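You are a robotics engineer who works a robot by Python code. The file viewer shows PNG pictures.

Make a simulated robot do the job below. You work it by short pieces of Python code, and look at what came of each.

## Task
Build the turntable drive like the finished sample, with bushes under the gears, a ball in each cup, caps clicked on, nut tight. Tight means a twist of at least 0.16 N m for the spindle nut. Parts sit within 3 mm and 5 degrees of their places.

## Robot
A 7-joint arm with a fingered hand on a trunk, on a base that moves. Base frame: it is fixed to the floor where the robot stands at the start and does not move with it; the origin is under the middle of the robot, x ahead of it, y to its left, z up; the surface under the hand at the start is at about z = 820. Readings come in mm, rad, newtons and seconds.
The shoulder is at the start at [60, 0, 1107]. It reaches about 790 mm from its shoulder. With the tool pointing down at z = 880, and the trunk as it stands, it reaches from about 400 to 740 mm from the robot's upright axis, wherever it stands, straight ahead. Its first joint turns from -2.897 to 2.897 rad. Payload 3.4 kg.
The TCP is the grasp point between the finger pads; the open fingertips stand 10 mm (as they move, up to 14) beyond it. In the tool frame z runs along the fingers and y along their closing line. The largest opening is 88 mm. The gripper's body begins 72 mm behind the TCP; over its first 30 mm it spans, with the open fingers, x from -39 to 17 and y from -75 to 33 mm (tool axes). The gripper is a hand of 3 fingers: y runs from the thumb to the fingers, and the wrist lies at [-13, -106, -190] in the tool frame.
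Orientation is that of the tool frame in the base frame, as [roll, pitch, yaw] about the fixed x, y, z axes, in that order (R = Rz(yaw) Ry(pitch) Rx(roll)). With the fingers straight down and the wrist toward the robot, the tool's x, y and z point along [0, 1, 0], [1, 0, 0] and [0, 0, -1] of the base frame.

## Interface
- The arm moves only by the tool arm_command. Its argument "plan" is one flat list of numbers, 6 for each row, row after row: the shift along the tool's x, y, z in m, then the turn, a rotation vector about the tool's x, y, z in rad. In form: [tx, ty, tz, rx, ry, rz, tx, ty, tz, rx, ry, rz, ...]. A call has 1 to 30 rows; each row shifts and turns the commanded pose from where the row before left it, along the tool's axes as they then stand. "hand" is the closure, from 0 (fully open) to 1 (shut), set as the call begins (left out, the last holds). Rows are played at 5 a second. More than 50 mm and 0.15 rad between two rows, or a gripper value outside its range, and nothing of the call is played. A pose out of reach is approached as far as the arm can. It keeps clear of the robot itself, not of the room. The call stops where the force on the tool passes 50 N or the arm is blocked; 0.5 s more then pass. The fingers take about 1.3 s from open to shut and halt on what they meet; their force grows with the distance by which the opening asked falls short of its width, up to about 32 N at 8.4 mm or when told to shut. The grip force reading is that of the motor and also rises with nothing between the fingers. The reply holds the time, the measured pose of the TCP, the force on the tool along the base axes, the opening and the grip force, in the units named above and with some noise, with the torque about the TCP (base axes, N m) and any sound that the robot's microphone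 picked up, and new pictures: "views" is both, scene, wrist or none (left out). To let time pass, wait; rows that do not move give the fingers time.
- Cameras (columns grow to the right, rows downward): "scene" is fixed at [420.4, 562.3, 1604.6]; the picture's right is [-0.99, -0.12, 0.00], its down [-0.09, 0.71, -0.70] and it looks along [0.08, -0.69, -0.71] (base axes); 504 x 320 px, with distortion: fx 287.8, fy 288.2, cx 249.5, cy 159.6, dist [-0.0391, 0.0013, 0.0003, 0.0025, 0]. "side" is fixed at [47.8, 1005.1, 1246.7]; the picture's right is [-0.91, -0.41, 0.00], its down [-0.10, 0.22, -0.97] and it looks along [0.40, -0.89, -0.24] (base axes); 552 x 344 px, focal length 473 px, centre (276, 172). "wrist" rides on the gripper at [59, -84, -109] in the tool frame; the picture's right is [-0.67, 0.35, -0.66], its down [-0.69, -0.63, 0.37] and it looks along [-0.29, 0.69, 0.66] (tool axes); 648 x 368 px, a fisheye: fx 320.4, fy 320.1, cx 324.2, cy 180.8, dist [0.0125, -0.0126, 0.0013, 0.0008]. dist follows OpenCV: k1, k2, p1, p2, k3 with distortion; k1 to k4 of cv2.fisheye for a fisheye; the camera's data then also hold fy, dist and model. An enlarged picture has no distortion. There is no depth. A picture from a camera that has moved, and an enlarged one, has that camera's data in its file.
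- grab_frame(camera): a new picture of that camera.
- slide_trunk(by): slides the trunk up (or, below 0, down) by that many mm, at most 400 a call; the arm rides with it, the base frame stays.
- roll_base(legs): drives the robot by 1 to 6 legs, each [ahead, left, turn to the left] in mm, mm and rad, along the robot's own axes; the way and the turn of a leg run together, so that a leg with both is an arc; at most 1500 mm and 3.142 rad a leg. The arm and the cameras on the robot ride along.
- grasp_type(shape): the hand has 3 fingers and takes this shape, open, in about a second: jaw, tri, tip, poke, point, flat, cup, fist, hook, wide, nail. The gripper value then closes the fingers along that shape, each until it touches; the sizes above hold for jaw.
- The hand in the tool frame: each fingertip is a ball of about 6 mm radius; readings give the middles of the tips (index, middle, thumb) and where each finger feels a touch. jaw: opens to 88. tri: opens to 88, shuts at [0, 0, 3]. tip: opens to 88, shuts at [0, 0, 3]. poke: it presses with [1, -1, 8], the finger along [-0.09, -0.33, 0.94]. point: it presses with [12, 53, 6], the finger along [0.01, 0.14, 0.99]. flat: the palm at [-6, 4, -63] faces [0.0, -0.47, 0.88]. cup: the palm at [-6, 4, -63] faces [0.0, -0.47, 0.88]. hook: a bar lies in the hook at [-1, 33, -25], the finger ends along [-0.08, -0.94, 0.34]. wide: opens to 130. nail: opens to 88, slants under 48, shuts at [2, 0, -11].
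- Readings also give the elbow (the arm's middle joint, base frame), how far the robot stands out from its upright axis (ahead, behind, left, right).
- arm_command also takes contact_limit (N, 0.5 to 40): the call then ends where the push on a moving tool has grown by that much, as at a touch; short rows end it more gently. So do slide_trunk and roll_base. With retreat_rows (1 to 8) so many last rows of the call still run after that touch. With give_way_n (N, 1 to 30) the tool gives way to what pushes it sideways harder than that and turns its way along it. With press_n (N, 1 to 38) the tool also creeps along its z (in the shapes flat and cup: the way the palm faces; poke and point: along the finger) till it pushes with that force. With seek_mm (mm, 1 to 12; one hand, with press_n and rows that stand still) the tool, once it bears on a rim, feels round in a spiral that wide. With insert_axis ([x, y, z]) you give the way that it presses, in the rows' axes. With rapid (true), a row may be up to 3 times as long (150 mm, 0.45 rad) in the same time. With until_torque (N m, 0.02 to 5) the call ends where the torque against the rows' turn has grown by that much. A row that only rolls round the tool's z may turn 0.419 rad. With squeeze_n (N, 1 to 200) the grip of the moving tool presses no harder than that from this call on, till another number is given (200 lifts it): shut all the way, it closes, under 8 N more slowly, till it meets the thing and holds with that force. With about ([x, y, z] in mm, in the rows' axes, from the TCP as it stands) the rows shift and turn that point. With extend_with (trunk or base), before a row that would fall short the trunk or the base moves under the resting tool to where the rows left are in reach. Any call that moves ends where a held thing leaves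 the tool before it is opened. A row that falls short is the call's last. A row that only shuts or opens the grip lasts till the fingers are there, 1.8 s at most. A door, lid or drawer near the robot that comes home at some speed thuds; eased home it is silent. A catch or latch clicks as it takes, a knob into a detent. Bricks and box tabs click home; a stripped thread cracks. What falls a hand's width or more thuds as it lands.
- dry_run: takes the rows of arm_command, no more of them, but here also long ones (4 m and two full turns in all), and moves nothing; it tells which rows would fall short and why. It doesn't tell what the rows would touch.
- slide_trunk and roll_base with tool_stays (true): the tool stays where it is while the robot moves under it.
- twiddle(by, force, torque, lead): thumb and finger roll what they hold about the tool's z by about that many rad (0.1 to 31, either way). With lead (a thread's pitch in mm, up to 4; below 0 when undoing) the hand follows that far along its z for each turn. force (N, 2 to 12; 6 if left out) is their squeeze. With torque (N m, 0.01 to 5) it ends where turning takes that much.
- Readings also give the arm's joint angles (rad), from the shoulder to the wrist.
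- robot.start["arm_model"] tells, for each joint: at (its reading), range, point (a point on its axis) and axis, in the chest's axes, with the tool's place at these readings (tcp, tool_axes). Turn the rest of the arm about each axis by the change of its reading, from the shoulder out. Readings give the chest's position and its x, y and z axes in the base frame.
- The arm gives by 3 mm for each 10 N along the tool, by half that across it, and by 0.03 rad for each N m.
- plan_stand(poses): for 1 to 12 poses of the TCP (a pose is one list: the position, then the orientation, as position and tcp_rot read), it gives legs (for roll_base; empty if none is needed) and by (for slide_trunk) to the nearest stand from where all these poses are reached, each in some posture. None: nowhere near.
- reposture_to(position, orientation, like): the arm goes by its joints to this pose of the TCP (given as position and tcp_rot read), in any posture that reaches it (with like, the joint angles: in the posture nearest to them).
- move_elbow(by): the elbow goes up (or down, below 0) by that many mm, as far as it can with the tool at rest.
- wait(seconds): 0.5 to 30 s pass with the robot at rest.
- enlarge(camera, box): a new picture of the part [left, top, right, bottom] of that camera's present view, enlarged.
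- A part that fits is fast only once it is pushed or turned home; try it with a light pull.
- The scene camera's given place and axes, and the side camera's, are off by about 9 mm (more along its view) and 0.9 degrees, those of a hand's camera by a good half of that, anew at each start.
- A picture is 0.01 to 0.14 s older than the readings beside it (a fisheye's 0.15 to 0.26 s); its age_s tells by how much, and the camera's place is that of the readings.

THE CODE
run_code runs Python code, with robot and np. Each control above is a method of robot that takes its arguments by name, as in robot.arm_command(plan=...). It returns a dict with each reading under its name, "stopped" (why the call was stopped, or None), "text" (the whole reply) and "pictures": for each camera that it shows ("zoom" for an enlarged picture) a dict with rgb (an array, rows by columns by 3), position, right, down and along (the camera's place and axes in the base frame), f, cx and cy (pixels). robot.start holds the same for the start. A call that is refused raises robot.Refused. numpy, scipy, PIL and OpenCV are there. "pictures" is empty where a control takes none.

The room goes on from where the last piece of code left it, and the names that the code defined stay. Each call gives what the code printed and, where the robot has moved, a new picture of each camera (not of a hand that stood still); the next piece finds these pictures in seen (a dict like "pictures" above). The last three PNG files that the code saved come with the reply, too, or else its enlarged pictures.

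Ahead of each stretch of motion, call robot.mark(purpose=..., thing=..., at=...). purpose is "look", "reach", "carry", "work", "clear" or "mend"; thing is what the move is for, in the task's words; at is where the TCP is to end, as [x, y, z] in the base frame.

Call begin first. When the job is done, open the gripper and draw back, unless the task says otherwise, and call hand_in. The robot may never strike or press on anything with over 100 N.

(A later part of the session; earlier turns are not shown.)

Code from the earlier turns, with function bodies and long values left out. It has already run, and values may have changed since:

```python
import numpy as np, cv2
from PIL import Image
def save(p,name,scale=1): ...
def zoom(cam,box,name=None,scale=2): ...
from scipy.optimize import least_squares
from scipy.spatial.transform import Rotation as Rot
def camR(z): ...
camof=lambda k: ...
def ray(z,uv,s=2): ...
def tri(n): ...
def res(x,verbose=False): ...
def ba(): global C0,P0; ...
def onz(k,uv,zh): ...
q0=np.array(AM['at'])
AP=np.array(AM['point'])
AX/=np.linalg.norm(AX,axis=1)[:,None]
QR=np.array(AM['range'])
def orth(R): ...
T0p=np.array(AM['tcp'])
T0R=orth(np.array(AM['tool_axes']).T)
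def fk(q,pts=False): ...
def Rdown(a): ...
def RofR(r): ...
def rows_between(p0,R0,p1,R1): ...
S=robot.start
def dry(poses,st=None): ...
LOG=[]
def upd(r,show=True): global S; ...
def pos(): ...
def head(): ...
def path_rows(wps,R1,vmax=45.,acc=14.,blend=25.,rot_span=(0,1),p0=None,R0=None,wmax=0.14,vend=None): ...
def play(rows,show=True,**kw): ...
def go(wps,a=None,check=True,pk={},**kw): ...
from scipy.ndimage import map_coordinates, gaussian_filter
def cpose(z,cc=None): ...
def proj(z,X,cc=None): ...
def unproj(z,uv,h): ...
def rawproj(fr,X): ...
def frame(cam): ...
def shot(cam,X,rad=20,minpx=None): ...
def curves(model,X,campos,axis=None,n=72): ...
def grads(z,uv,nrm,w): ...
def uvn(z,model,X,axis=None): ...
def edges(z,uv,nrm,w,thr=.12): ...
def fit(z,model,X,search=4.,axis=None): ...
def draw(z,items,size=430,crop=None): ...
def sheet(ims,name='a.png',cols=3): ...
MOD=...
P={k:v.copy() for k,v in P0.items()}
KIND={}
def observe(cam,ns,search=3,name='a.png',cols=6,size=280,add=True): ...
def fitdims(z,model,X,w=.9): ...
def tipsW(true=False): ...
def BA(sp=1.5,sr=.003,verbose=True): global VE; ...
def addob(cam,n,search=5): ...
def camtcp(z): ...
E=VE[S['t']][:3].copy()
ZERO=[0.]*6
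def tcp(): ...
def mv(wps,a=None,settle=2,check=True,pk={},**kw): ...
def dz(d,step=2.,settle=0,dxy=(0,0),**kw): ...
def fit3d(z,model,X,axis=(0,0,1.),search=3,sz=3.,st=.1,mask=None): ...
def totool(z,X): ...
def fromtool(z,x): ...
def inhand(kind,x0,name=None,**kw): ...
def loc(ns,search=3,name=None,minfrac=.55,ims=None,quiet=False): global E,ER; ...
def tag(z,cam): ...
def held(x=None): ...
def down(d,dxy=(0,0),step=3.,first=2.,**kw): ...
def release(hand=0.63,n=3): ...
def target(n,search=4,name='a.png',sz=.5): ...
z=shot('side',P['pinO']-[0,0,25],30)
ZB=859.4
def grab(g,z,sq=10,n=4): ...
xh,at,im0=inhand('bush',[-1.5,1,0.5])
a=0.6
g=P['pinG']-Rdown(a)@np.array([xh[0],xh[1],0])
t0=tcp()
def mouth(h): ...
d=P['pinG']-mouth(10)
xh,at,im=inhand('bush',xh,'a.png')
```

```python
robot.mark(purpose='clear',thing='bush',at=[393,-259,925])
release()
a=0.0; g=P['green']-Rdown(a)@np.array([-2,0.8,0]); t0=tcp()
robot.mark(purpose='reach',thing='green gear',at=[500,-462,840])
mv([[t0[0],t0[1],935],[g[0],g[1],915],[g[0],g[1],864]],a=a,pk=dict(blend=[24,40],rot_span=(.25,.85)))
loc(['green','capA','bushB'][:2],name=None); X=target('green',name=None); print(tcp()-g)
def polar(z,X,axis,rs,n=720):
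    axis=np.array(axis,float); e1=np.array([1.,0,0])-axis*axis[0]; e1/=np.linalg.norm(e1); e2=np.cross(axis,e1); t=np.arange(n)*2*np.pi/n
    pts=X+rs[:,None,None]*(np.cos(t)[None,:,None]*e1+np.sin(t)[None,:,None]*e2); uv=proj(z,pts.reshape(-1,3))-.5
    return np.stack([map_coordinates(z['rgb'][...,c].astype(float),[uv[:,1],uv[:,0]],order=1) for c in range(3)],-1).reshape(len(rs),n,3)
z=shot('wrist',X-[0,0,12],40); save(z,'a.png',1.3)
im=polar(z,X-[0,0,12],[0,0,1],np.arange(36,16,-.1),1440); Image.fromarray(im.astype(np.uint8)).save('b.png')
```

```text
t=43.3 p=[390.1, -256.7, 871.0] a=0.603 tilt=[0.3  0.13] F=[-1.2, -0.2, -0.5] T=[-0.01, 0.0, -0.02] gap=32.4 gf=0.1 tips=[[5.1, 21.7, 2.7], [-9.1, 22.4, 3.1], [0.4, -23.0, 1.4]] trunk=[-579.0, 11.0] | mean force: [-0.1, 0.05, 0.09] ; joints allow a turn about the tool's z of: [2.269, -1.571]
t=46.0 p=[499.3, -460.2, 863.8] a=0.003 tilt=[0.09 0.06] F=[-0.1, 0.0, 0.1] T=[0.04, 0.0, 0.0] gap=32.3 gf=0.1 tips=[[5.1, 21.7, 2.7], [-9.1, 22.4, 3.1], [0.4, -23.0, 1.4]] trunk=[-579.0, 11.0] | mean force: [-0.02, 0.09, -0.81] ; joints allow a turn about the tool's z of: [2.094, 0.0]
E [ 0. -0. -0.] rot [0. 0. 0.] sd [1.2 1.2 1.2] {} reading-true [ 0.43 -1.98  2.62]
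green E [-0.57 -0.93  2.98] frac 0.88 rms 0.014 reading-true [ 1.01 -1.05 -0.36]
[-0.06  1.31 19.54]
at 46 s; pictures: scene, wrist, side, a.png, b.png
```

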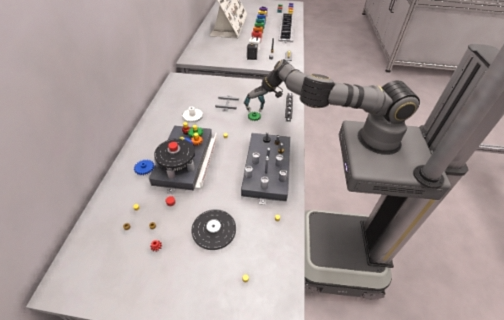

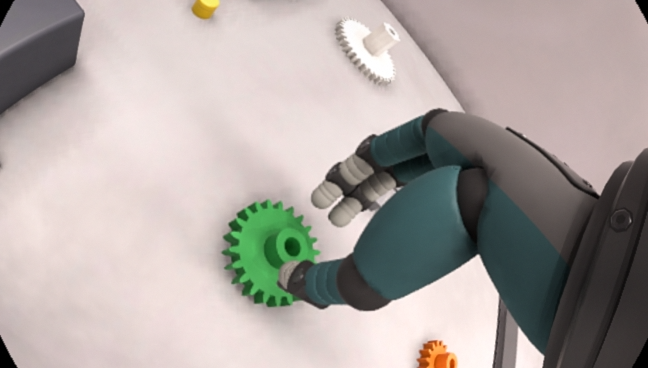

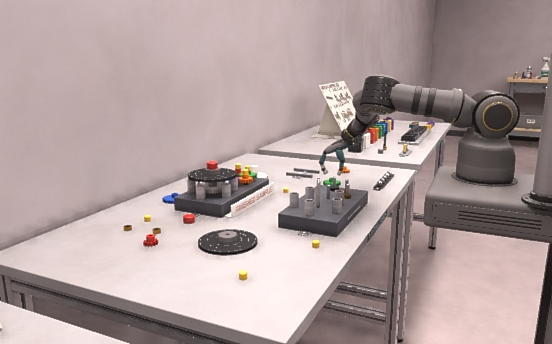

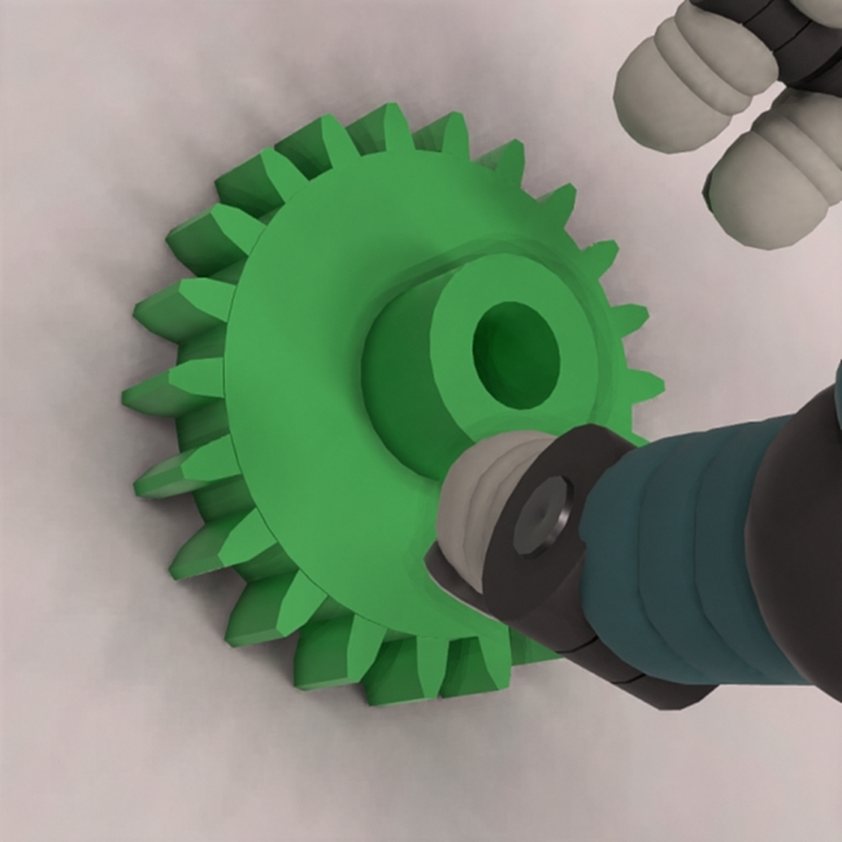

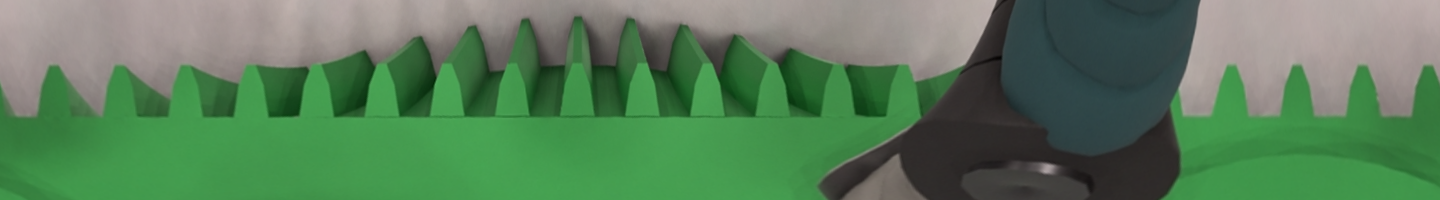

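```python
ET=S['t']; E=P['green']-X; ER=np.zeros(3)
def Eprior(): return .5*(pos()-camtcp(frame('wrist')))
def tcp():
    global E,ET,ER
    if ET!=S['t']: E=Eprior(); ET=S['t']; ER=np.zeros(3)
    return camtcp(frame('wrist'))+E
def loc(ns,search=4,name=None,minfrac=.6,quiet=False):
    global E,ER
    tcp(); tc=camtcp(frame('wrist')); Ep=Eprior(); zs={n:shot('wrist',P[n]-E,20) for n in ns}
    for it in range(3):
        ob=[]; ims=[]
        for n,z in zs.items():
            if z is None: continue
            X0=tc+Rot.from_rotvec(-ER).apply(P[n]-tc-E)
            X,inf=fit(z,MOD[KIND[n]],X0,search if it<2 else 1.); good=inf['frac']>(minfrac if it==2 else .45) and inf['rms']<(.1 if it==2 else .25)
            if name and it==2:
                im=draw(z,[(MOD[KIND[n]],X)],size=240,crop=(X,19)); cv2.putText(im,n+('' if good else ' BAD')+' %.2f'%inf['frac'],(5,18),0,.6,(0,0,255),2); ims.append(im)
            if good: ob.append((n,z,proj(z,X)[0]))
        def f(x):
            r=[]
            for n,z,uv in ob:
                Xi=tc+Rot.from_rotvec(-x[3:]).apply(P[n]-tc-x[:3]); d=np.linalg.norm(Xi-z['position'])
                r+=list((proj(z,Xi)[0]-uv)*d/z['f']/(.08+.0003*d))
            return np.r_[r,(x[:3]-Ep)/1.,x[3:]/.0012]
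        s=least_squares(f,np.r_[Ep,0,0,0],loss='soft_l1',x_scale='jac'); E=s.x[:3].copy(); ER=s.x[3:].copy()
    if not quiet: print('E',E,'rot',np.degrees(ER),'sd',np.sqrt(np.diag(np.linalg.inv(s.jac.T@s.jac)))[:3],{o[0]:np.round(s.fun[2*i:2*i+2],1).tolist() for i,o in enumerate(ob)},'reading-true',pos()-tc-E)
    if name and ims: sheet(ims,name,min(7,len(ims)))
    return ob
def target(n,search=5,name='a.png',X=None):
    global E,ER
    tcp(); z=shot('wrist',P[n]-E,26 if KIND[n] not in('plat','nut') else 36); X=P[n]-E
    for it in range(2): X,ax,inf=fit3d(z,MOD[KIND[n]],X,search=search,sz=1.,st=.002)
    E=P[n]-X; ER=np.zeros(3)
    print(n,'E',E,'frac %.2f rms %.3f'%(inf['frac'],inf['rms']),'reading-true',pos()-tcp())
    if name: sheet([draw(z,[(MOD[KIND[n]],X)],size=420,crop=(X,26))],name,1)
    return X
grab(g,839.9,sq=12)
xh,at,im0=inhand('hub',[-2,1,-1.7],sz=.5)
assert S['grip_force']>5 and S['finger_gap']>7
a=0.6
robot.mark(purpose='carry',thing='green gear',at=[393,-259,890])
g=P['pinG']-Rdown(a)@np.array([xh[0],xh[1],0]); t0=tcp()
mv([[t0[0],t0[1],945],[g[0],g[1],948],[g[0],g[1],928]],a=a,pk=dict(blend=[60,19],rot_span=(.2,.9)))
loc(['pinO','pinB','c1','c2','c3'],name='a.png')
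xh,at,im=inhand('hub',xh,sz=.5); sheet([im0,im],'b.png',2)
print('mouth - pin',mouth(22)-P['pinG'])
```

```text
t=47.4 p=[498.9, -460.8, 839.7] a=0.003 tilt=[ 0.15 -0.06] F=[0.4, -0.6, 1.2] T=[-0.04, -0.04, -0.02] gap=32.3 gf=0.1 tips=[[5.1, 21.7, 2.7], [-9.1, 22.4, 3.1], [0.4, -23.0, 1.4]] trunk=[-579.0, 11.0] | touch: [-, [-7.0, 21.1, 9.8], -] ; joints allow a turn about the tool's z of: [2.094, 0.0]
t=49.1 p=[498.9, -460.6, 839.7] a=0.003 tilt=[ 0.15 -0.06] F=[-0.4, 0.0, 1.0] T=[-0.03, -0.03, 0.0] gap=12.9 gf=9.0 tips=[[5.1, 10.5, 1.6], [-9.7, 12.2, 3.5], [0.6, -11.5, 2.0]] trunk=[-579.0, 11.0] | mean force: [0.0, -0.12, 1.15] ; touch: [[2.6, 8.1, 2.0], [-8.9, 10.3, 4.7], [0.5, -7.9, 1.6]] ; joints allow a turn about the tool's z of: [2.094, 0.0]
in hand [-4.03  1.1  -1.25] tilt(deg, tool x,y) [-0.08  0.2 ] frac 0.60 rms 0.014
t=52.1 p=[389.7, -258.0, 928.7] a=0.598 tilt=[-0.38  0.3 ] F=[0.2, 0.3, -0.7] T=[0.05, -0.01, 0.02] gap=9.7 gf=8.6 tips=[[4.6, 9.6, 2.9], [-10.0, 12.4, 4.5], [0.1, -11.8, 3.5]] trunk=[-579.0, 11.0] | mean force: [-0.19, 0.13, -0.66] ; touch: [[1.7, 6.3, 3.0], [-9.5, 8.7, 3.9], [-0.7, -8.0, 3.1]] ; joints allow a turn about the tool's z of: [4.538, -1.745]
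E [-1.13 -0.85  0.31] rot [ 0.06 -0.08  0.01] sd [0.26 0.18 0.4 ] {'pinO': [-0.5, 0.1], 'pinB': [-0.6, 0.2], 'c1': [0.2, -0.9], 'c2': [0.3, 1.5], 'c3': [0.5, -0.7]} reading-true [ 0.8   0.26 -0.45]
in hand [-4.95  1.27 -0.99] tilt(deg, tool x,y) [-0.44  1.09] frac 0.58 rms 0.016
mouth - pin [-0.67 -2.2   8.72]
at 52 s; pictures: scene, wrist, side, a.png, b.png
```

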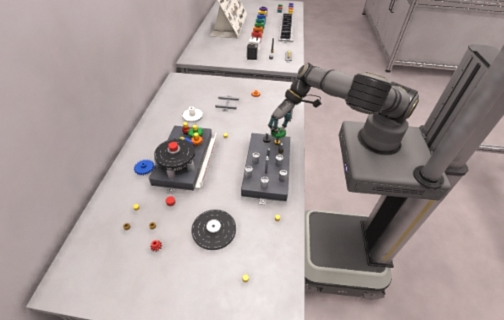

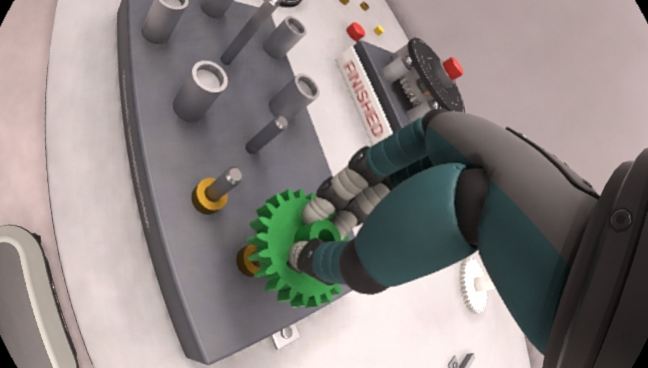

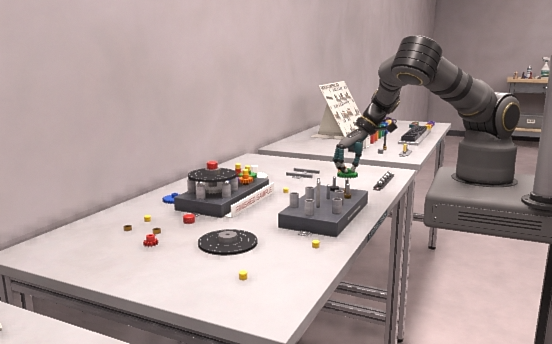

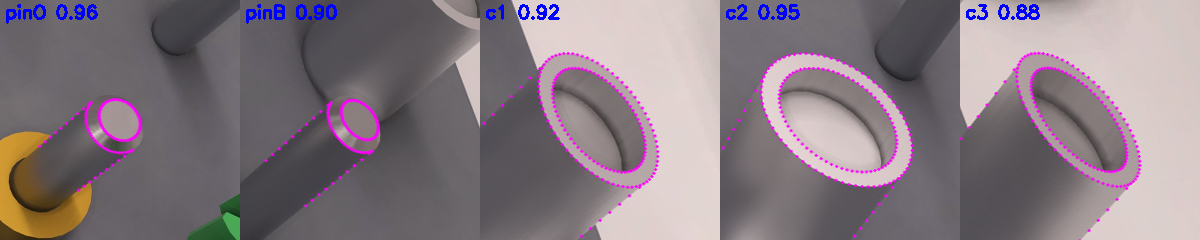

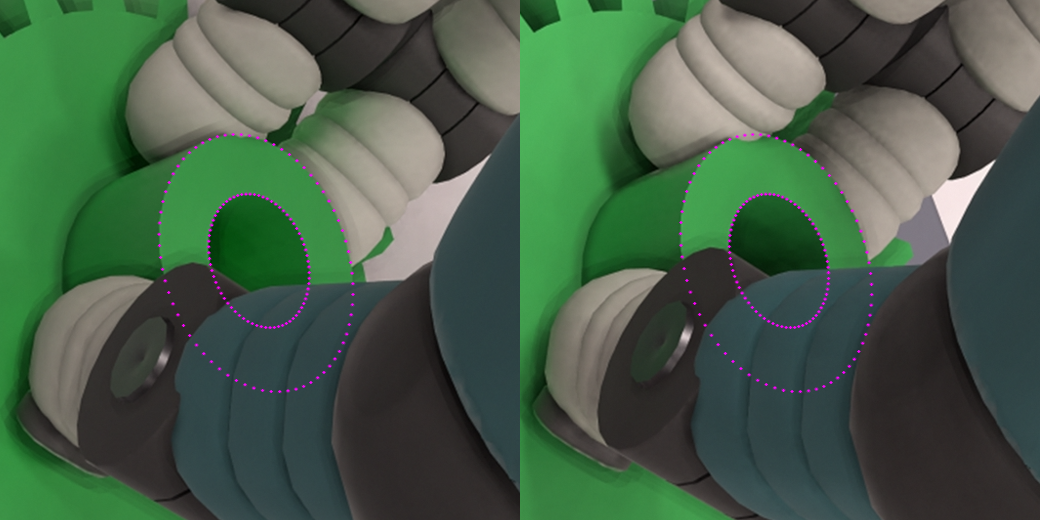

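```python
def centre(pin,kind,h,refs,drop,sz=.5):
    global xh,at
    d=P[pin]-mouth(h); dz(-drop,step=3.5,dxy=d[:2],settle=2); loc(refs); xh,at,im=inhand(kind,xh,sz=sz); d=P[pin]-mouth(h); print('mouth - pin',-d); return d
d=centre('pinG','hub',22,['pinO','pinB','c1','c2','c3'],5)
assert np.hypot(*d[:2])<1.5
down(held()[2]-(ZB+31.5),d[:2],contact_limit=5)
loc(['pinB','c1','c2','pinO']); xh,at,im=inhand('hub',xh,'a.png',sz=.5); print(held(),held()-P['pinG'])
```

```text
t=52.9 p=[390.5, -255.5, 923.7] a=0.598 tilt=[-0.35  0.25] F=[-0.3, 1.3, -0.6] T=[0.03, 0.01, -0.04] gap=9.8 gf=8.4 tips=[[4.6, 9.6, 2.9], [-10.0, 12.4, 4.5], [0.1, -11.8, 3.5]] trunk=[-579.0, 11.0] | mean force: [0.02, -0.44, -0.6] ; touch: [[2.4, 7.2, 3.2], [-9.5, 8.4, 4.1], [-1.0, -7.5, 2.8]] ; joints allow a turn about the tool's z of: [4.538, -1.745]
E [-0.5  -0.2   0.48] rot [ 0.01 -0.01 -0.04] sd [0.22 0.15 0.28] {'pinO': [-0.1, -0.0], 'pinB': [-0.3, 0.2], 'c1': [0.2, -0.4], 'c2': [-0.2, -0.1], 'c3': [0.5, 0.3]} reading-true [-0.15  0.44 -0.04]
in hand [-4.94  0.87 -1.32] tilt(deg, tool x,y) [-1.48  0.34] frac 0.57 rms 0.020
mouth - pin [0.77 0.38 3.65]
t=55.9 p=[390.4, -256.0, 890.0] a=0.598 tilt=[-0.35  0.25] F=[0.0, 2.0, 0.2] T=[0.02, -0.02, -0.02] gap=11.2 gf=8.5 tips=[[5.0, 9.9, 3.4], [-9.3, 14.4, 2.3], [0.1, -11.8, 3.5]] trunk=[-579.0, 11.0] | touch: [[1.8, 6.5, 3.0], [-8.0, 8.6, 3.5], [-2.4, -8.7, 2.4]] ; joints allow a turn about the tool's z of: [1.222, -1.745]
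E [-0.18 -0.99  0.46] rot [ 0.02  0.   -0.02] sd [0.26 0.17 0.26] {'pinB': [-0.6, 0.2], 'c1': [0.5, 0.2], 'c2': [0.1, -0.5], 'pinO': [0.0, 0.2]} reading-true [ 0.94  0.17 -0.59]
in hand [-5.11  1.28 -0.91] tilt(deg, tool x,y) [-0.39  0.07] frac 0.42 rms 0.040
[ 393.39 -259.68  891.46] [ 0.59 -0.25 -7.92]
at 56 s; pictures: scene, wrist, side, a.png
```

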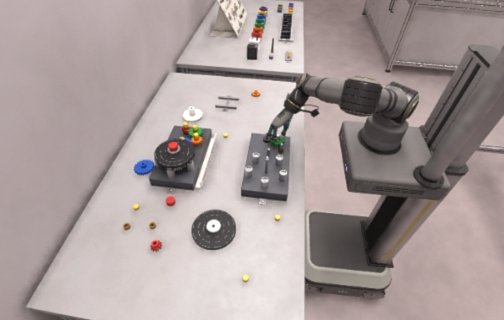

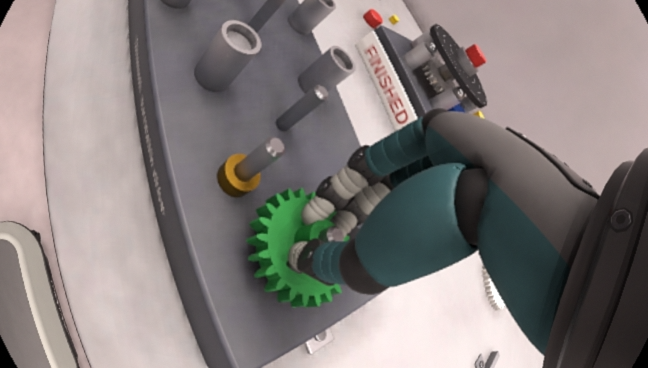

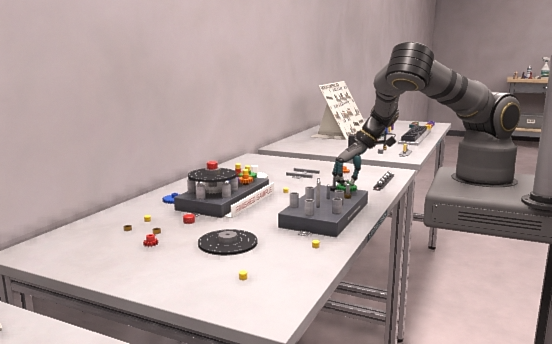

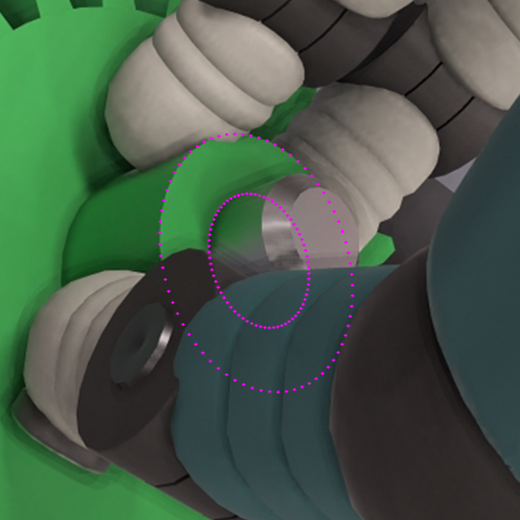

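```python
NT=dict(green=22,orange=16,red=12,blue=28,white=36)
def outline(N,ph,X,axis=(0,0,1.)):
    axis=np.array(axis,float); e1=np.array([1.,0,0])-axis*axis[0]; e1/=np.linalg.norm(e1); e2=np.cross(axis,e1); rp=1.25*N
    rr=np.array([-2.4,-1.6,-.8,0,.7,1.4]); hw=np.interp(rr,[-3.2,0,2],[1.7,1.5,.55]); P_=[];T_=[]
    for k in range(N):
        t=ph+2*np.pi*k/N; u=np.cos(t)*e1+np.sin(t)*e2; v=-np.sin(t)*e1+np.cos(t)*e2
        for sg in(1,-1):
            P_.append(X+np.outer(rp+rr,u)+np.outer(sg*hw,v)); T_.append(u[None,:]+np.outer(sg*np.where(rr>0,-.47,-.06),v))
    return np.vstack(P_),np.vstack(T_)
def phase(z,N,X,axis=(0,0,1.),size=560):
    """angle (base frame) of a tooth; X is the middle of the disc's top face"""
    phs=np.arange(60)/60*2*np.pi/N; sc=[]
    for ph in phs:
        p_,t_=outline(N,ph,X,axis); uv=proj(z,p_); t=proj(z,p_+.01*t_)-uv; t/=np.linalg.norm(t,axis=1)[:,None]
        s,G=grads(z,uv,np.c_[t[:,1],-t[:,0]],1.); sc.append(np.minimum(G.mean(1),.8).mean())
    sc=np.array(sc); j=sc.argmax(); a_,b_,c_=sc[j-1],sc[j],sc[(j+1)%60]; ph=(j+.5*(a_-c_)/(a_-2*b_+c_))/60*2*np.pi/N
    others=[sc[k] for k in range(60) if min((k-j)%60,(j-k)%60)>10]
    print('phase %.2f deg of %.2f, score %.3f next %.3f'%(np.degrees(ph),360/N,sc[j],max(others)))
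    return ph,draw(z,[outline(N,ph,X,axis)[0]],size=size,crop=(X,1.25*N*1.2+5))
robot.mark(purpose='clear',thing='green gear',at=[393,-259,925])
release()
loc(['pinB','c1','c2','pinO']); Xg=P['pinG']-E-[0,0,20]; phG,im0=phase(shot('wrist',Xg,42),22,Xg)
a=-0.6; g=P['orange']-Rdown(a)@np.array([-2.5,0.8,0]); t0=tcp()
robot.mark(purpose='reach',thing='orange gear',at=[509,-637,840])
mv([[t0[0],t0[1],935],[g[0],g[1],905],[g[0],g[1],864]],a=a,pk=dict(blend=[22,35],rot_span=(.1,.9)))
X=target('orange',name=None); print(tcp()-g)
ph,im=phase(shot('wrist',X-[0,0,12],34),16,X-[0,0,12]); phO=ph
Xg=P['pinG']-[0,0,20]; ph,im2=phase(shot('scene',Xg,42),22,Xg); sheet([im0,im2,im],'a.png')
```

```text
t=57.6 p=[390.3, -256.2, 890.1] a=0.598 tilt=[-0.35  0.25] F=[-0.1, -0.2, 0.0] T=[0.0, -0.01, 0.01] gap=30.2 gf=0.0 tips=[[4.7, 22.0, 4.0], [-8.3, 23.1, 4.2], [-1.5, -22.6, 2.8]] trunk=[-579.0, 11.0] | mean force: [-0.12, 0.25, -0.05] ; joints allow a turn about the tool's z of: [1.222, -1.745]
E [-0.27 -0.85  0.27] rot [ 0.01  0.01 -0.01] sd [0.25 0.17 0.25] {'pinB': [-0.6, 0.2], 'c1': [0.3, 0.2], 'c2': [0.0, -0.5], 'pinO': [0.2, 0.2]} reading-true [ 1.06  0.11 -0.37]
phase 5.39 deg of 16.36, score 0.425 next 0.207
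Traceback (most recent call last):
  File "code37", line 26, in <module>
    mv([[t0[0],t0[1],935],[g[0],g[1],905],[g[0],g[1],864]],a=a,pk=dict(blend=[22,35],rot_span=(.1,.9)))
    ~~^^^^^^^^^^^^^^^^^^^^^^^^^^^^^^^^^^^^^^^^^^^^^^^^^^^^^^^^^^^^^^^^^^^^^^^^^^^^^^^^^^^^^^^^^^^^^^^^^
  File "code25", line 11, in mv
    if not t.startswith('every row'): raise RuntimeError(t)
                                      ^^^^^^^^^^^^^^^^^^^^^
RuntimeError: would fall short: row 9, 10, 11, 12, 13 (row 9: joint 1, 2 at its end (1 is at the shoulder); short by 13.0 mm and 0.035 rad; another posture of the arm reaches the last pose; with extend_with the robot looks for a place from which the rows are in reach)
fingertips at the last pose, as now bent (base frame): [[532.0, -642.0, 859.0], [525.0, -654.0, 859.0], [492.0, -622.0, 860.0]]
at 58 s; pictures: scene, wrist, side, 418_zoom.png, 419_zoom.png, 420_zoom.png
```

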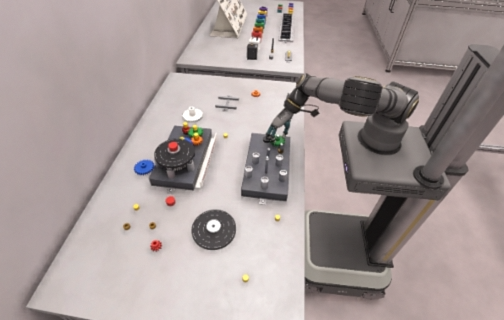

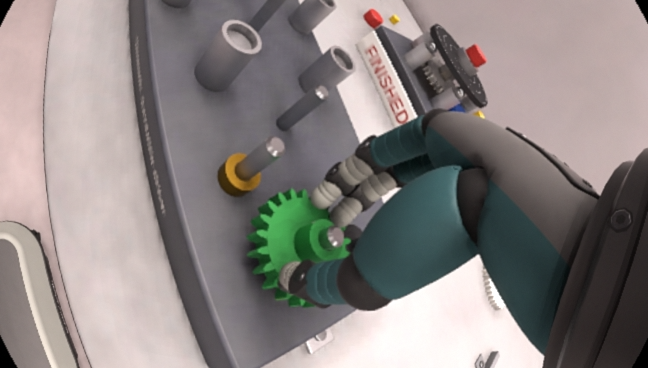

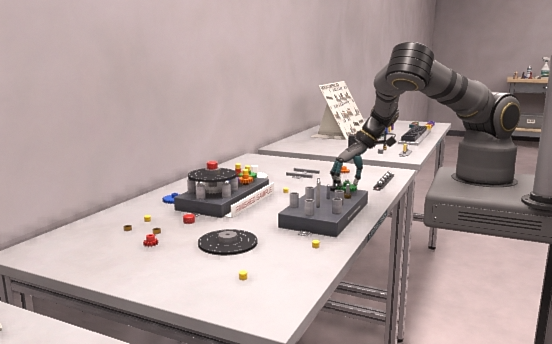

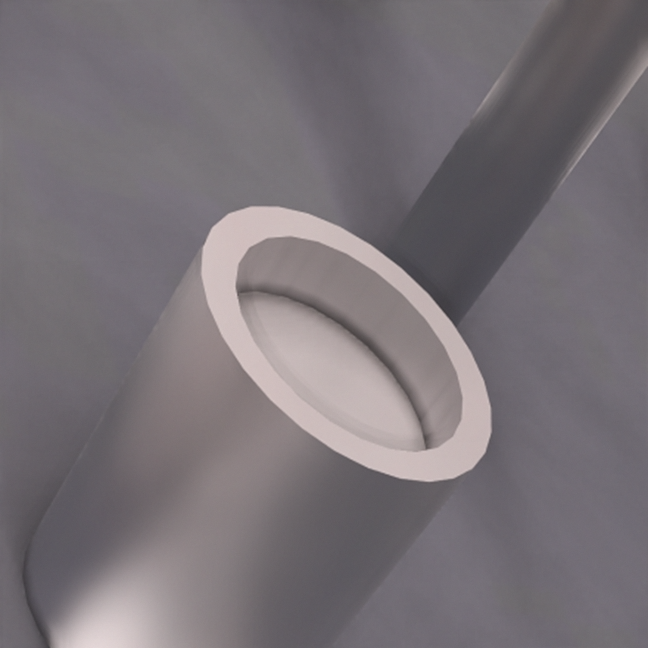

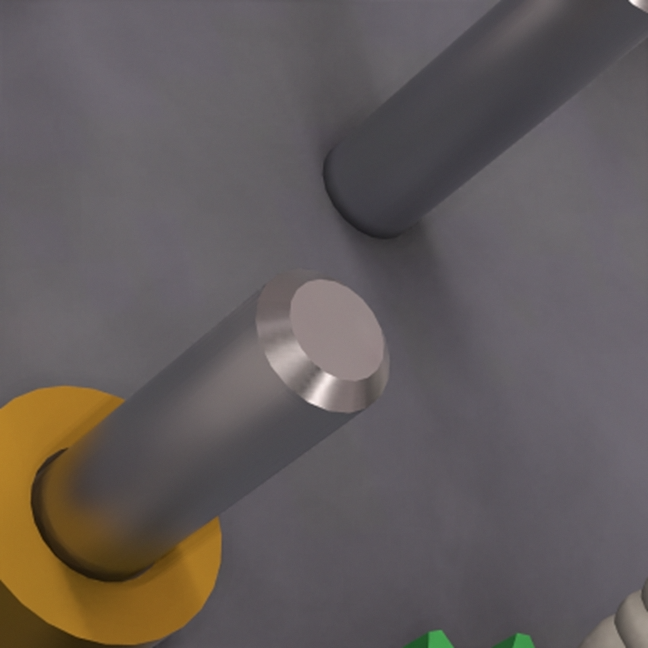

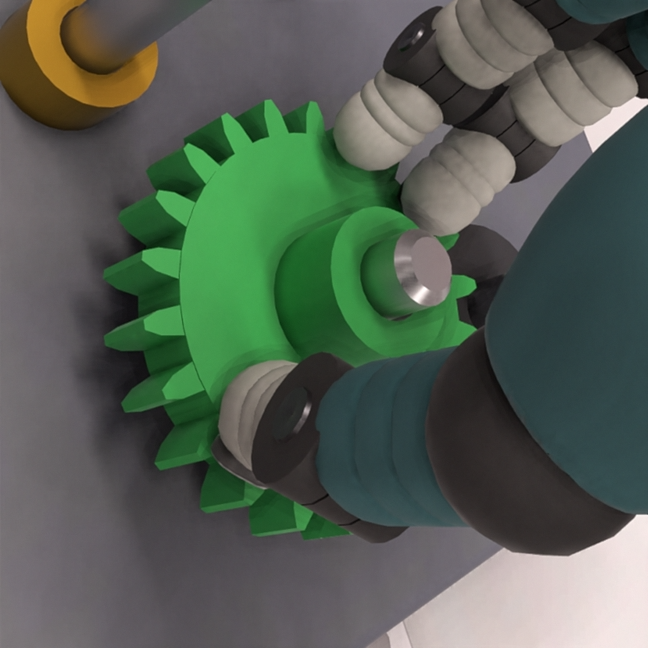

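```python
for l in LOG: print(l['t'],l['joint angles'],l['elbow'])
def jac(q):
    R=np.eye(3);t=np.zeros(3);J=np.zeros((6,7));Ps=[];As=[]
    for i in range(7):
        Ps.append(R@AP[i]+t);As.append(R@AX[i]); Ri=Rot.from_rotvec(AX[i]*(q[i]-q0[i])).as_matrix(); t=R@(AP[i]-Ri@AP[i])+t; R=R@Ri
    p=R@T0p+t
    for i in range(7): J[:3,i]=np.cross(As[i],p-Ps[i])/300; J[3:,i]=As[i]
    return p,R@T0R,J,Ps
def ik(q,p,R,chest=None,n=60):
    q=np.array(q,float); p=np.array(p,float)-(np.array(S['chest position']) if chest is None else chest)
    for i in range(n):
        p1,R1,J,Ps=jac(q); e=np.r_[(p-p1)/300,Rot.from_matrix(R@R1.T).as_rotvec()]
        if np.linalg.norm(e)<1e-5: break
        dq=J.T@np.linalg.solve(J@J.T+1e-4*np.eye(6),e); q+=dq*min(1,.3/abs(dq).max())
    return q,np.linalg.norm(e),Ps[3]
for nm,p_,a_ in [('orange',[509,-637,864],-.6),('pinO',[377,-214,925],0.3),('pinO',[377,-214,925],-0.2),('pinG',[393,-259,925],0.6)]:
    for qs in ([0.7,1.1,0,1.,0,1.,-1.5],[0,.4,0,2.2,0,.3,-1.5],[0,.4,0,2.2,0,.3,0],[0,.4,0,2.2,0,.3,1.5]):
        q,e_,el=ik(qs,p_,Rdown(a_)); print(nm,a_,q,'%.4f'%e_,el,((q>QR[:,0])&(q<QR[:,1])).all())
sheet([im0],'a.png',1)
```

```text
2.0 [1.426, 0.332, 0.11, 1.513, 0.639, 1.199, -1.534] [61.7, -345.4, 1341.0]
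4.9 [1.337, -0.237, 0.998, 2.335, 0.333, 0.309, -0.12] [57.4, -181.1, 1365.9]
7.5 [1.705, -0.789, 1.665, 1.983, 0.44, 0.663, 0.679] [98.8, -51.3, 1287.5]
9.7 [2.072, -1.358, 2.042, 1.243, 0.518, 0.972, 1.375] [193.4, -18.5, 1146.7]
10.2 [2.07, -1.356, 2.042, 1.244, 0.518, 0.97, 1.375] [191.4, -18.3, 1145.3]
10.7 [2.07, -1.358, 2.042, 1.244, 0.518, 0.97, 1.375] [192.2, -19.7, 1145.6]
11.2 [2.07, -1.358, 2.042, 1.244, 0.518, 0.97, 1.375] [192.2, -19.7, 1145.6]
11.7 [2.07, -1.358, 2.042, 1.244, 0.518, 0.97, 1.375] [192.2, -19.7, 1145.6]
12.2 [2.07, -1.358, 2.042, 1.244, 0.518, 0.97, 1.375] [192.2, -19.7, 1145.6]
13.4 [2.1, -1.372, 2.112, 1.229, 0.463, 0.929, 1.431] [195.0, -22.0, 1141.2]
15.3 [2.105, -1.384, 2.115, 1.22, 0.466, 0.925, 1.435] [197.4, -24.1, 1139.5]
16.9 [2.1, -1.381, 2.114, 1.227, 0.466, 0.923, 1.433] [195.4, -25.2, 1138.3]
20.0 [1.574, -0.311, 1.707, 2.56, 0.016, -0.038, 0.513] [74.1, -146.9, 1358.0]
21.2 [1.695, -0.33, 1.84, 2.56, 0.023, -0.079, 0.527] [82.6, -140.1, 1348.6]
25.2 [2.07, -0.469, 2.239, 2.541, -0.012, -0.251, 0.639] [128.5, -125.5, 1328.2]
26.9 [2.072, -0.469, 2.239, 2.541, -0.014, -0.251, 0.639] [128.5, -125.5, 1328.2]
30.7 [2.861, -1.323, 2.211, 1.077, 1.382, 0.583, -0.593] [296.0, -184.3, 1146.3]
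32.0 [2.864, -1.384, 2.204, 1.054, 1.447, 0.564, -0.618] [296.2, -185.0, 1133.0]
33.9 [2.864, -1.384, 2.204, 1.054, 1.447, 0.564, -0.618] [296.2, -185.0, 1133.0]
37.1 [2.407, -0.529, 1.986, 2.354, 1.623, 0.948, -2.199] [167.8, -157.8, 1320.5]
38.0 [2.407, -0.536, 1.998, 2.356, 1.641, 0.944, -2.203] [171.1, -154.8, 1321.4]
41.5 [2.485, -0.74, 2.112, 2.339, 1.857, 1.04, -2.328] [208.0, -137.9, 1285.0]
43.3 [2.485, -0.74, 2.112, 2.34, 1.857, 1.038, -2.328] [206.0, -141.9, 1286.2]
46.0 [2.862, -1.382, 1.878, 1.691, 2.1, 1.192, -1.606] [296.6, -189.3, 1144.5]
47.4 [2.861, -1.454, 1.878, 1.676, 2.168, 1.199, -1.606] [298.6, -188.8, 1124.4]
49.1 [2.861, -1.454, 1.878, 1.676, 2.168, 1.199, -1.606] [298.6, -188.8, 1124.4]
52.1 [2.169, -1.054, 1.655, 2.344, 1.848, 1.424, -2.049] [199.1, -61.7, 1233.0]
52.9 [2.169, -1.059, 1.674, 2.346, 1.866, 1.414, -2.053] [196.5, -63.9, 1231.7]
55.9 [2.231, -1.093, 1.799, 2.346, 1.962, 1.386, -2.126] [212.3, -66.9, 1219.5]
57.6 [2.232, -1.093, 1.798, 2.346, 1.962, 1.386, -2.126] [212.3, -66.9, 1219.5]
orange -0.6 [ 0.72  1.06 -0.08  1.12  0.46  0.35 -0.52] 0.0000 [ 242.6  -162.57   97.56] True
orange -0.6 [ 0.59  1.08 -0.3   1.12  0.82  0.4  -0.72] 0.0000 [ 258.47 -145.49   93.63] True
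orange -0.6 [ 0.8   1.06  0.07  1.12  0.17  0.33 -0.34] 0.0000 [ 231.71 -173.91   97.66] True
orange -0.6 [ 0.98  1.1   0.38  1.12 -0.45  0.35  0.07] 0.0000 [ 208.45 -197.17   91.12] True
pinO 0.3 [ 1.11  0.12  1.    2.54  1.88  0.17 -2.28] 0.0000 [109.08 -31.72 256.52] True
pinO 0.3 [ 0.89  0.09  0.77  2.54  1.85  0.2  -2.23] 0.0000 [110.18 -22.32 257.31] True
pinO 0.3 [ 1.46  0.3   1.36  2.54 -0.03 -0.04 -0.47] 0.0000 [103.75 -78.53 247.19] True
pinO 0.3 [ 0.85  0.09  0.73  2.54 -1.29 -0.21  0.91] 0.0000 [110.3  -21.09 257.39] True
pinO -0.2 [ 0.2   0.04  0.3   2.57  1.12 -0.21 -0.87] 0.0000 [104.97   1.8  259.24] False
pinO -0.2 [-0.33  0.04 -0.23  2.57  1.09 -0.19 -0.83] 0.0000 [104.45   6.93 259.25] False
pinO -0.2 [-1.47  0.19 -1.38  2.57  0.26 -0.08  0.09] 0.0000 [ 99.96  52.79 254.68] False
pinO -0.2 [-0.97  0.06 -0.88  2.57 -2.12  0.17  2.4 ] 0.0000 [103.55  16.02 259.  ] False
pinG 0.6 [ 1.07  0.28  0.74  2.34  1.03  0.39 -1.91] 0.0000 [127.88 -73.73 243.27] True
pinG 0.6 [ 0.89  0.25  0.55  2.34  1.12  0.44 -1.97] 0.0000 [132.89 -59.99 245.62] True
pinG 0.6 [ 1.48  0.51  1.19  2.34  0.29  0.24 -1.3 ] 0.0000 [ 105.73 -135.49  220.68] True
pinG 0.6 [ 1.63  0.85  1.39  2.34 -0.91  0.35 -0.25] 0.0000 [  83.08 -201.25  167.38] True
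at 58 s; pictures: a.png
```

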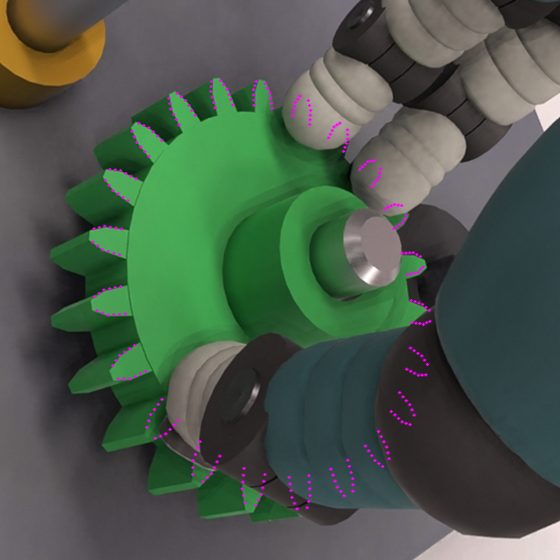

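```python
ch=np.array(S['chest position']); q=np.array(S['joint angles'])
pA=np.array([400,-290,1010.]); RA=Rdown(.45)
qa=q.copy()
for u in np.linspace(0,1,12): qa,_,_=ik(qa,pos()+(pA-pos())*u,Rdown(.6-.15*u))
print(qa)
pB=np.array([490,-600,1000.]); qb,e_,el=ik([0.8,1.06,0.07,1.12,0.17,0.33,-0.34],pB,Rdown(-.5)); print(qb)
for u in np.linspace(0,1,11):
    p_,R_,J,Ps=jac(qa+(qb-qa)*u); print(p_+ch,R_[:,2],'elbow',Ps[3]+ch)
```

```text
[ 2.14 -1.    1.39  2.26  1.66  1.46 -1.81]
[ 0.85  0.66  0.13  1.35  0.17  0.51 -0.39]
[ 400. -290. 1010.] [ 0.  0. -1.] elbow [ 185.71  -65.86 1252.74]
[ 417.09 -280.56 1067.51] [ 0.05 -0.   -1.  ] elbow [ 149.72  -75.17 1289.42]
[ 425.73 -285.2  1121.17] [ 0.11  0.01 -0.99] elbow [ 116.45  -96.15 1320.02]
[ 429.54 -305.22 1165.45] [ 0.16  0.03 -0.99] elbow [  89.29 -127.14 1343.6 ]
[ 432.17 -339.53 1195.08] [ 0.2   0.05 -0.98] elbow [  70.91 -165.56 1359.46]
[ 436.54 -384.71 1205.95] [ 0.22  0.08 -0.97] elbow [  63.06 -208.13 1367.21]
[ 444.1  -435.65 1195.99] [ 0.22  0.1  -0.97] elbow [  66.39 -251.28 1366.76]
[ 454.62 -486.68 1165.88] [ 0.2   0.11 -0.97] elbow [  80.44 -291.46 1358.3 ]
[ 466.65 -532.91 1119.13] [ 0.15  0.1  -0.98] elbow [ 103.71 -325.48 1342.3 ]
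[ 478.6  -571.16 1061.55] [ 0.08  0.07 -0.99] elbow [ 133.87 -350.86 1319.47]
[ 490. -600. 1000.] [ 0. -0. -1.] elbow [ 168.03 -365.95 1290.71]
at 58 s; pictures: none, as the robot has not moved
```

```python
def rpy(R): return [float(v) for v in Rot.from_matrix(R).as_euler('xyz')]
robot.mark(purpose='reach',thing='orange gear',at=[509,-637,840])
t0=tcp()
mv([[t0[0],t0[1],945],[410,-330,1000]],a=.35,settle=0,pk=dict(blend=25,rot_span=(.4,1)))
r=upd(robot.reposture_to(position=[500,-620,965],orientation=rpy(Rdown(-.6)),like=[0.85,0.8,0.1,1.25,0.17,0.45,-0.35])); print(r['joint angles'],r['elbow'])
```

```text
t=59.5 p=[409.8, -330.8, 999.1] a=0.352 tilt=[ 0.11 -0.2 ] F=[0.5, -0.2, -0.4] T=[0.0, 0.02, -0.01] gap=30.2 gf=0.2 tips=[[4.7, 22.0, 4.0], [-8.3, 23.1, 4.2], [-1.5, -22.6, 2.8]] trunk=[-579.0, 11.0] | joints allow a turn about the tool's z of: [4.189, -1.745]
t=63.0 p=[500.6, -620.9, 965.2] a=-0.598 tilt=[0.27 0.03] F=[-0.6, -0.3, 0.0] T=[0.01, 0.01, -0.03] gap=30.4 gf=0.1 tips=[[4.7, 22.0, 4.0], [-8.3, 23.1, 4.2], [-1.5, -22.6, 2.8]] trunk=[-579.0, 11.0] | 
[0.791, 0.78, 0.061, 1.271, 0.136, 0.456, -0.267] [188.0, -378.2, 1266.7]
at 63 s; pictures: scene, wrist, side
```

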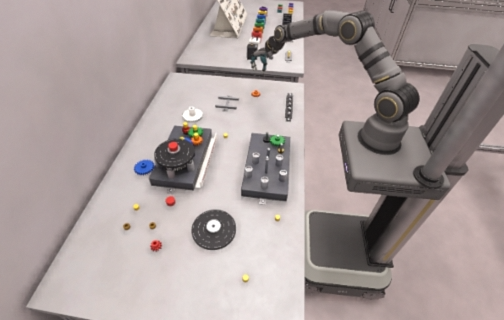

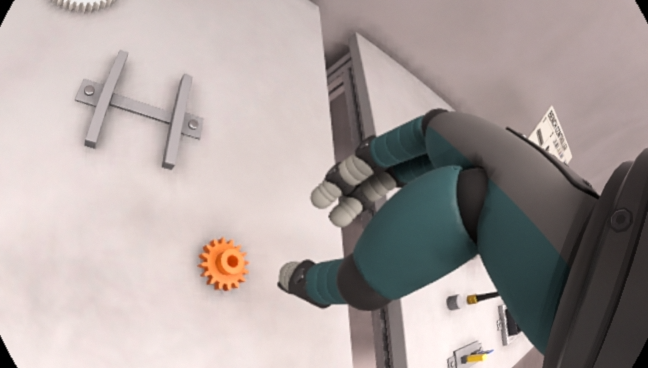

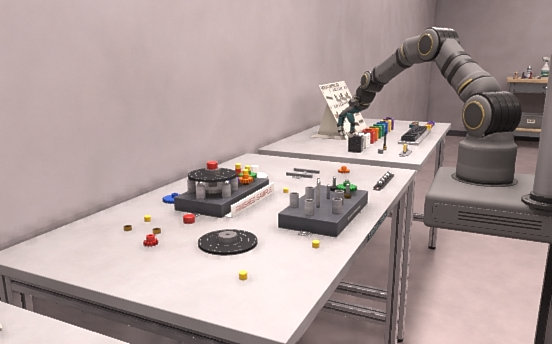

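```python
a=-0.6; g=P['orange']-Rdown(a)@np.array([-2.5,0.8,0])
mv([[g[0],g[1],900],[g[0],g[1],862]],a=a,pk=dict(blend=30))
X=target('orange',name=None); print(tcp()-g)
phO,im=phase(shot('wrist',X-[0,0,12],34),16,X-[0,0,12])
Xg=P['pinG']-[0,0,20]; ph,im2=phase(shot('scene',Xg,42),22,Xg); sheet([im2,im],'a.png',2)
def meshphase(pa,Na,pha,pb,Nb):
    """tooth angle of gear b (mod its pitch) that meshes with gear a at phase pha"""
    th=np.arctan2(pb[1]-pa[1],pb[0]-pa[0]); ua=(pha-th)*Na/(2*np.pi)
    return (th+np.pi+(0.5-ua)*2*np.pi/Nb)%(2*np.pi/Nb)
def wrap(x,per): return (x+per/2)%per-per/2
want=meshphase(P['pinG'],22,phG,P['pinO'],16); print(np.degrees(want),[round(a+wrap(want-phO,np.pi/8)+k*np.pi/8,3) for k in range(5)])
```

```text
t=64.6 p=[508.5, -635.3, 862.3] a=-0.606 tilt=[-0.42  0.15] F=[-0.6, 0.0, -0.4] T=[0.0, 0.01, 0.0] gap=30.4 gf=0.0 tips=[[4.7, 22.0, 4.0], [-8.3, 23.1, 4.2], [-1.5, -22.6, 2.8]] trunk=[-579.0, 11.0] | mean force: [-0.01, -0.08, -0.01] ; joints allow a turn about the tool's z of: [1.222, -0.698]
orange E [-1.65 -0.37  1.48] frac 0.94 rms 0.014 reading-true [ 0.28 -2.03 -1.24]
[-1.96  0.78 21.96]
phase 7.28 deg of 22.50, score 0.507 next 0.226
phase 4.20 deg of 16.36, score 0.775 next 0.755
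14.979751455874926 [np.float64(-0.466), np.float64(-0.073), np.float64(0.32), np.float64(0.712), np.float64(1.105)]
at 65 s; pictures: scene, wrist, side, a.png
```

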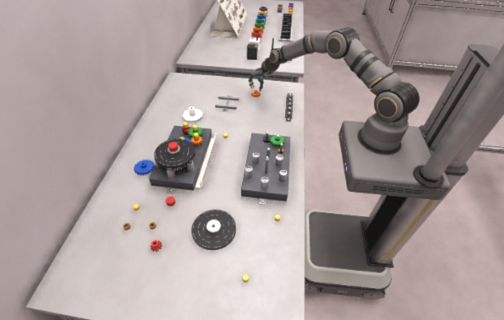

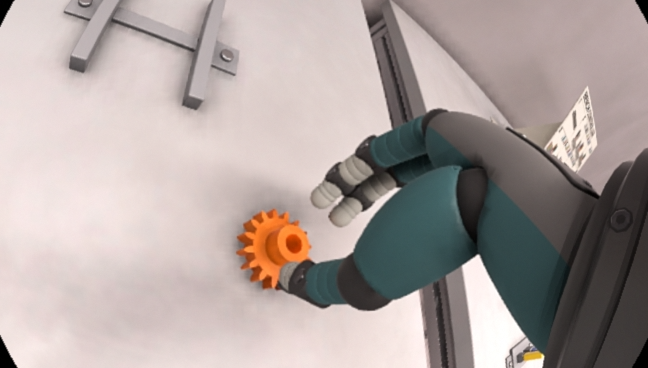

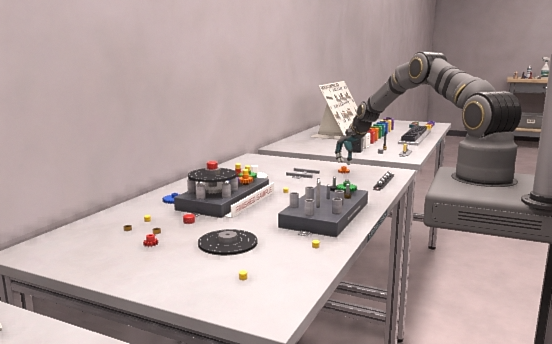

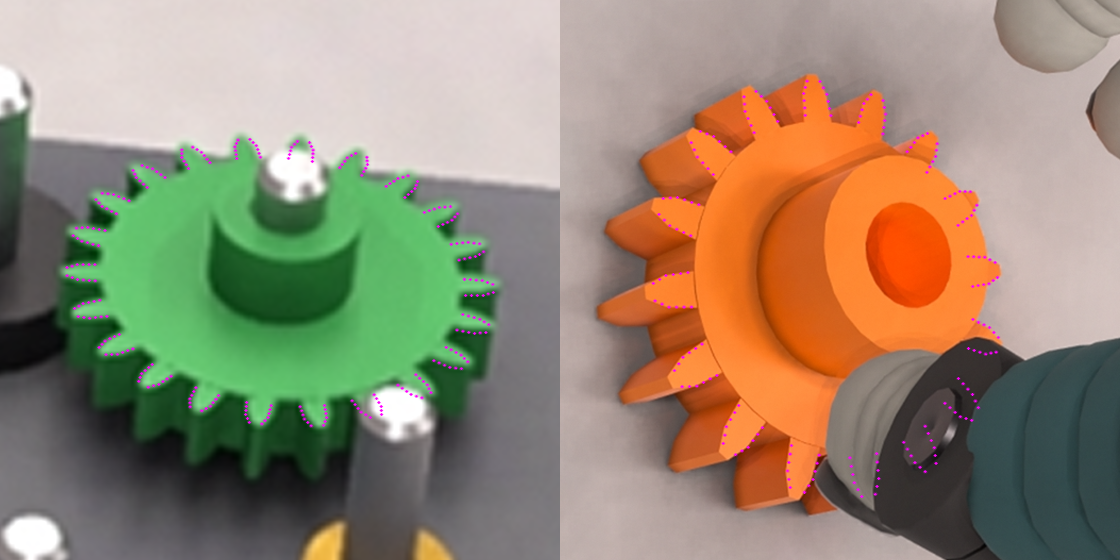

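```python
def phase(z,N,X,axis=(0,0,1.),size=560):
    phs=np.arange(60)/60*2*np.pi/N; sc=[]; cap=.8 if z['cam']=='wrist' else 4
    for ph in phs:
        p_,t_=outline(N,ph,X,axis); uv=proj(z,p_); t=proj(z,p_+.01*t_)-uv; t/=np.linalg.norm(t,axis=1)[:,None]
        s,G=grads(z,uv,np.c_[t[:,1],-t[:,0]],1.); sc.append(np.minimum(G.mean(1),cap).mean())
    sc=np.array(sc); j=sc.argmax(); a_,b_,c_=sc[j-1],sc[j],sc[(j+1)%60]; ph=(j+.5*(a_-c_)/(a_-2*b_+c_))/60*2*np.pi/N
    others=[sc[k] for k in range(60) if min((k-j)%60,(j-k)%60)>10]
    print('phase %.2f deg of %.2f, score %.3f next %.3f'%(np.degrees(ph),360/N,sc[j],max(others)))
    return ph,draw(z,[outline(N,ph,X,axis)[0]],size=size,crop=(X,1.25*N*1.2+5))
def heldphase(N,drop=12):
    fr=frame('wrist'); X=fromtool(fr,xh-at*drop); return phase(shot('wrist',X,1.25*N*1.3+8),N,X,fr['tR']@at)
phase(shot('scene',Xg,42),22,Xg)
grab(g,840.3,sq=12)
xh,at,im0=inhand('hub',[-3,1,-1.2],sz=.5)
assert S['grip_force']>5 and S['finger_gap']>7
ph,im1=heldphase(16)
a=head()+wrap(want-ph,np.pi/8); a+=np.round((.25-a)/(np.pi/8))*np.pi/8; print(a)
robot.mark(purpose='carry',thing='orange gear',at=[377,-214,890])
g=P['pinO']-Rdown(a)@np.array([xh[0],xh[1],0]); t0=tcp()
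mv([[t0[0],t0[1],900],[g[0]+30,g[1]-110,950],[g[0],g[1],948],[g[0],g[1],928]],a=a,pk=dict(blend=[45,50,19],rot_span=(.1,.8)))
loc(['pinB','c1','c2','c3','c4','c5'],name='a.png')
xh,at,im=inhand('hub',xh,sz=.5); ph,im1=heldphase(16); sheet([im,cv2.resize(im1,(520,520))],'b.png',2)
print('mouth - pin',mouth(22)-P['pinO'],'phase error',np.degrees(wrap(ph+ER[2]-want,np.pi/8)),S['joint angles'])
```

```text
phase 4.92 deg of 16.36, score 2.069 next 1.392
t=66.0 p=[510.1, -635.4, 839.1] a=-0.606 tilt=[ 0.28 -0.26] F=[-0.1, -0.6, 0.8] T=[0.01, 0.04, 0.02] gap=30.4 gf=0.0 tips=[[4.7, 22.0, 4.0], [-8.3, 23.1, 4.2], [-1.5, -22.6, 2.8]] trunk=[-579.0, 11.0] | joints allow a turn about the tool's z of: [1.222, -0.698]
t=67.8 p=[509.1, -636.5, 840.8] a=-0.607 tilt=[ 0.24 -0.31] F=[-0.4, -0.2, 1.6] T=[-0.02, -0.07, 0.01] gap=14.3 gf=11.6 tips=[[5.0, 13.5, 3.0], [-8.9, 12.2, 2.9], [-0.3, -12.6, 2.6]] trunk=[-579.0, 11.0] | mean force: [0.28, 0.09, 0.89] ; touch: [[4.3, 10.8, 3.8], [-7.2, 9.4, 3.6], [0.0, -8.3, 1.8]] ; joints allow a turn about the tool's z of: [1.222, -0.698]
in hand [-1.45  2.28 -1.31] tilt(deg, tool x,y) [-0.07  0.32] frac 0.85 rms 0.015
phase 17.12 deg of 22.50, score 0.351 next 0.180
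0.14134310715111997
t=71.5 p=[375.1, -214.1, 928.8] a=0.145 tilt=[-0.02  0.4 ] F=[0.1, 0.5, -0.7] T=[-0.01, -0.03, 0.01] gap=13.5 gf=8.7 tips=[[3.9, 13.1, 2.9], [-10.9, 12.0, 3.5], [-0.3, -12.6, 2.6]] trunk=[-579.0, 11.0] | mean force: [0.07, -0.02, -0.56] ; touch: [[1.5, 9.8, 3.3], [-6.9, 9.6, 3.4], [0.2, -8.5, 2.8]] ; joints allow a turn about the tool's z of: [0.0, -3.84]
E [-0.48 -1.74 -0.34] rot [ 0.01 -0.01 -0.03] sd [0.14 0.1  0.19] {'pinB': [-0.6, 0.3], 'c1': [0.2, -0.2], 'c2': [0.0, 0.0], 'c3': [0.3, 0.0], 'c4': [0.0, -0.1]} reading-true [ 0.35 -0.59  0.78]
in hand [-1.52  2.01 -1.25] tilt(deg, tool x,y) [1.39 0.09] frac 0.79 rms 0.014
phase 12.43 deg of 22.50, score 0.389 next 0.213
mouth - pin [-0.49 -0.57  7.86] phase error -2.5819994038084264 [1.466, 0.19, 1.424, 2.564, 0.396, -0.086, -0.653]
at 71 s; pictures: scene, wrist, side, a.png, b.png
```

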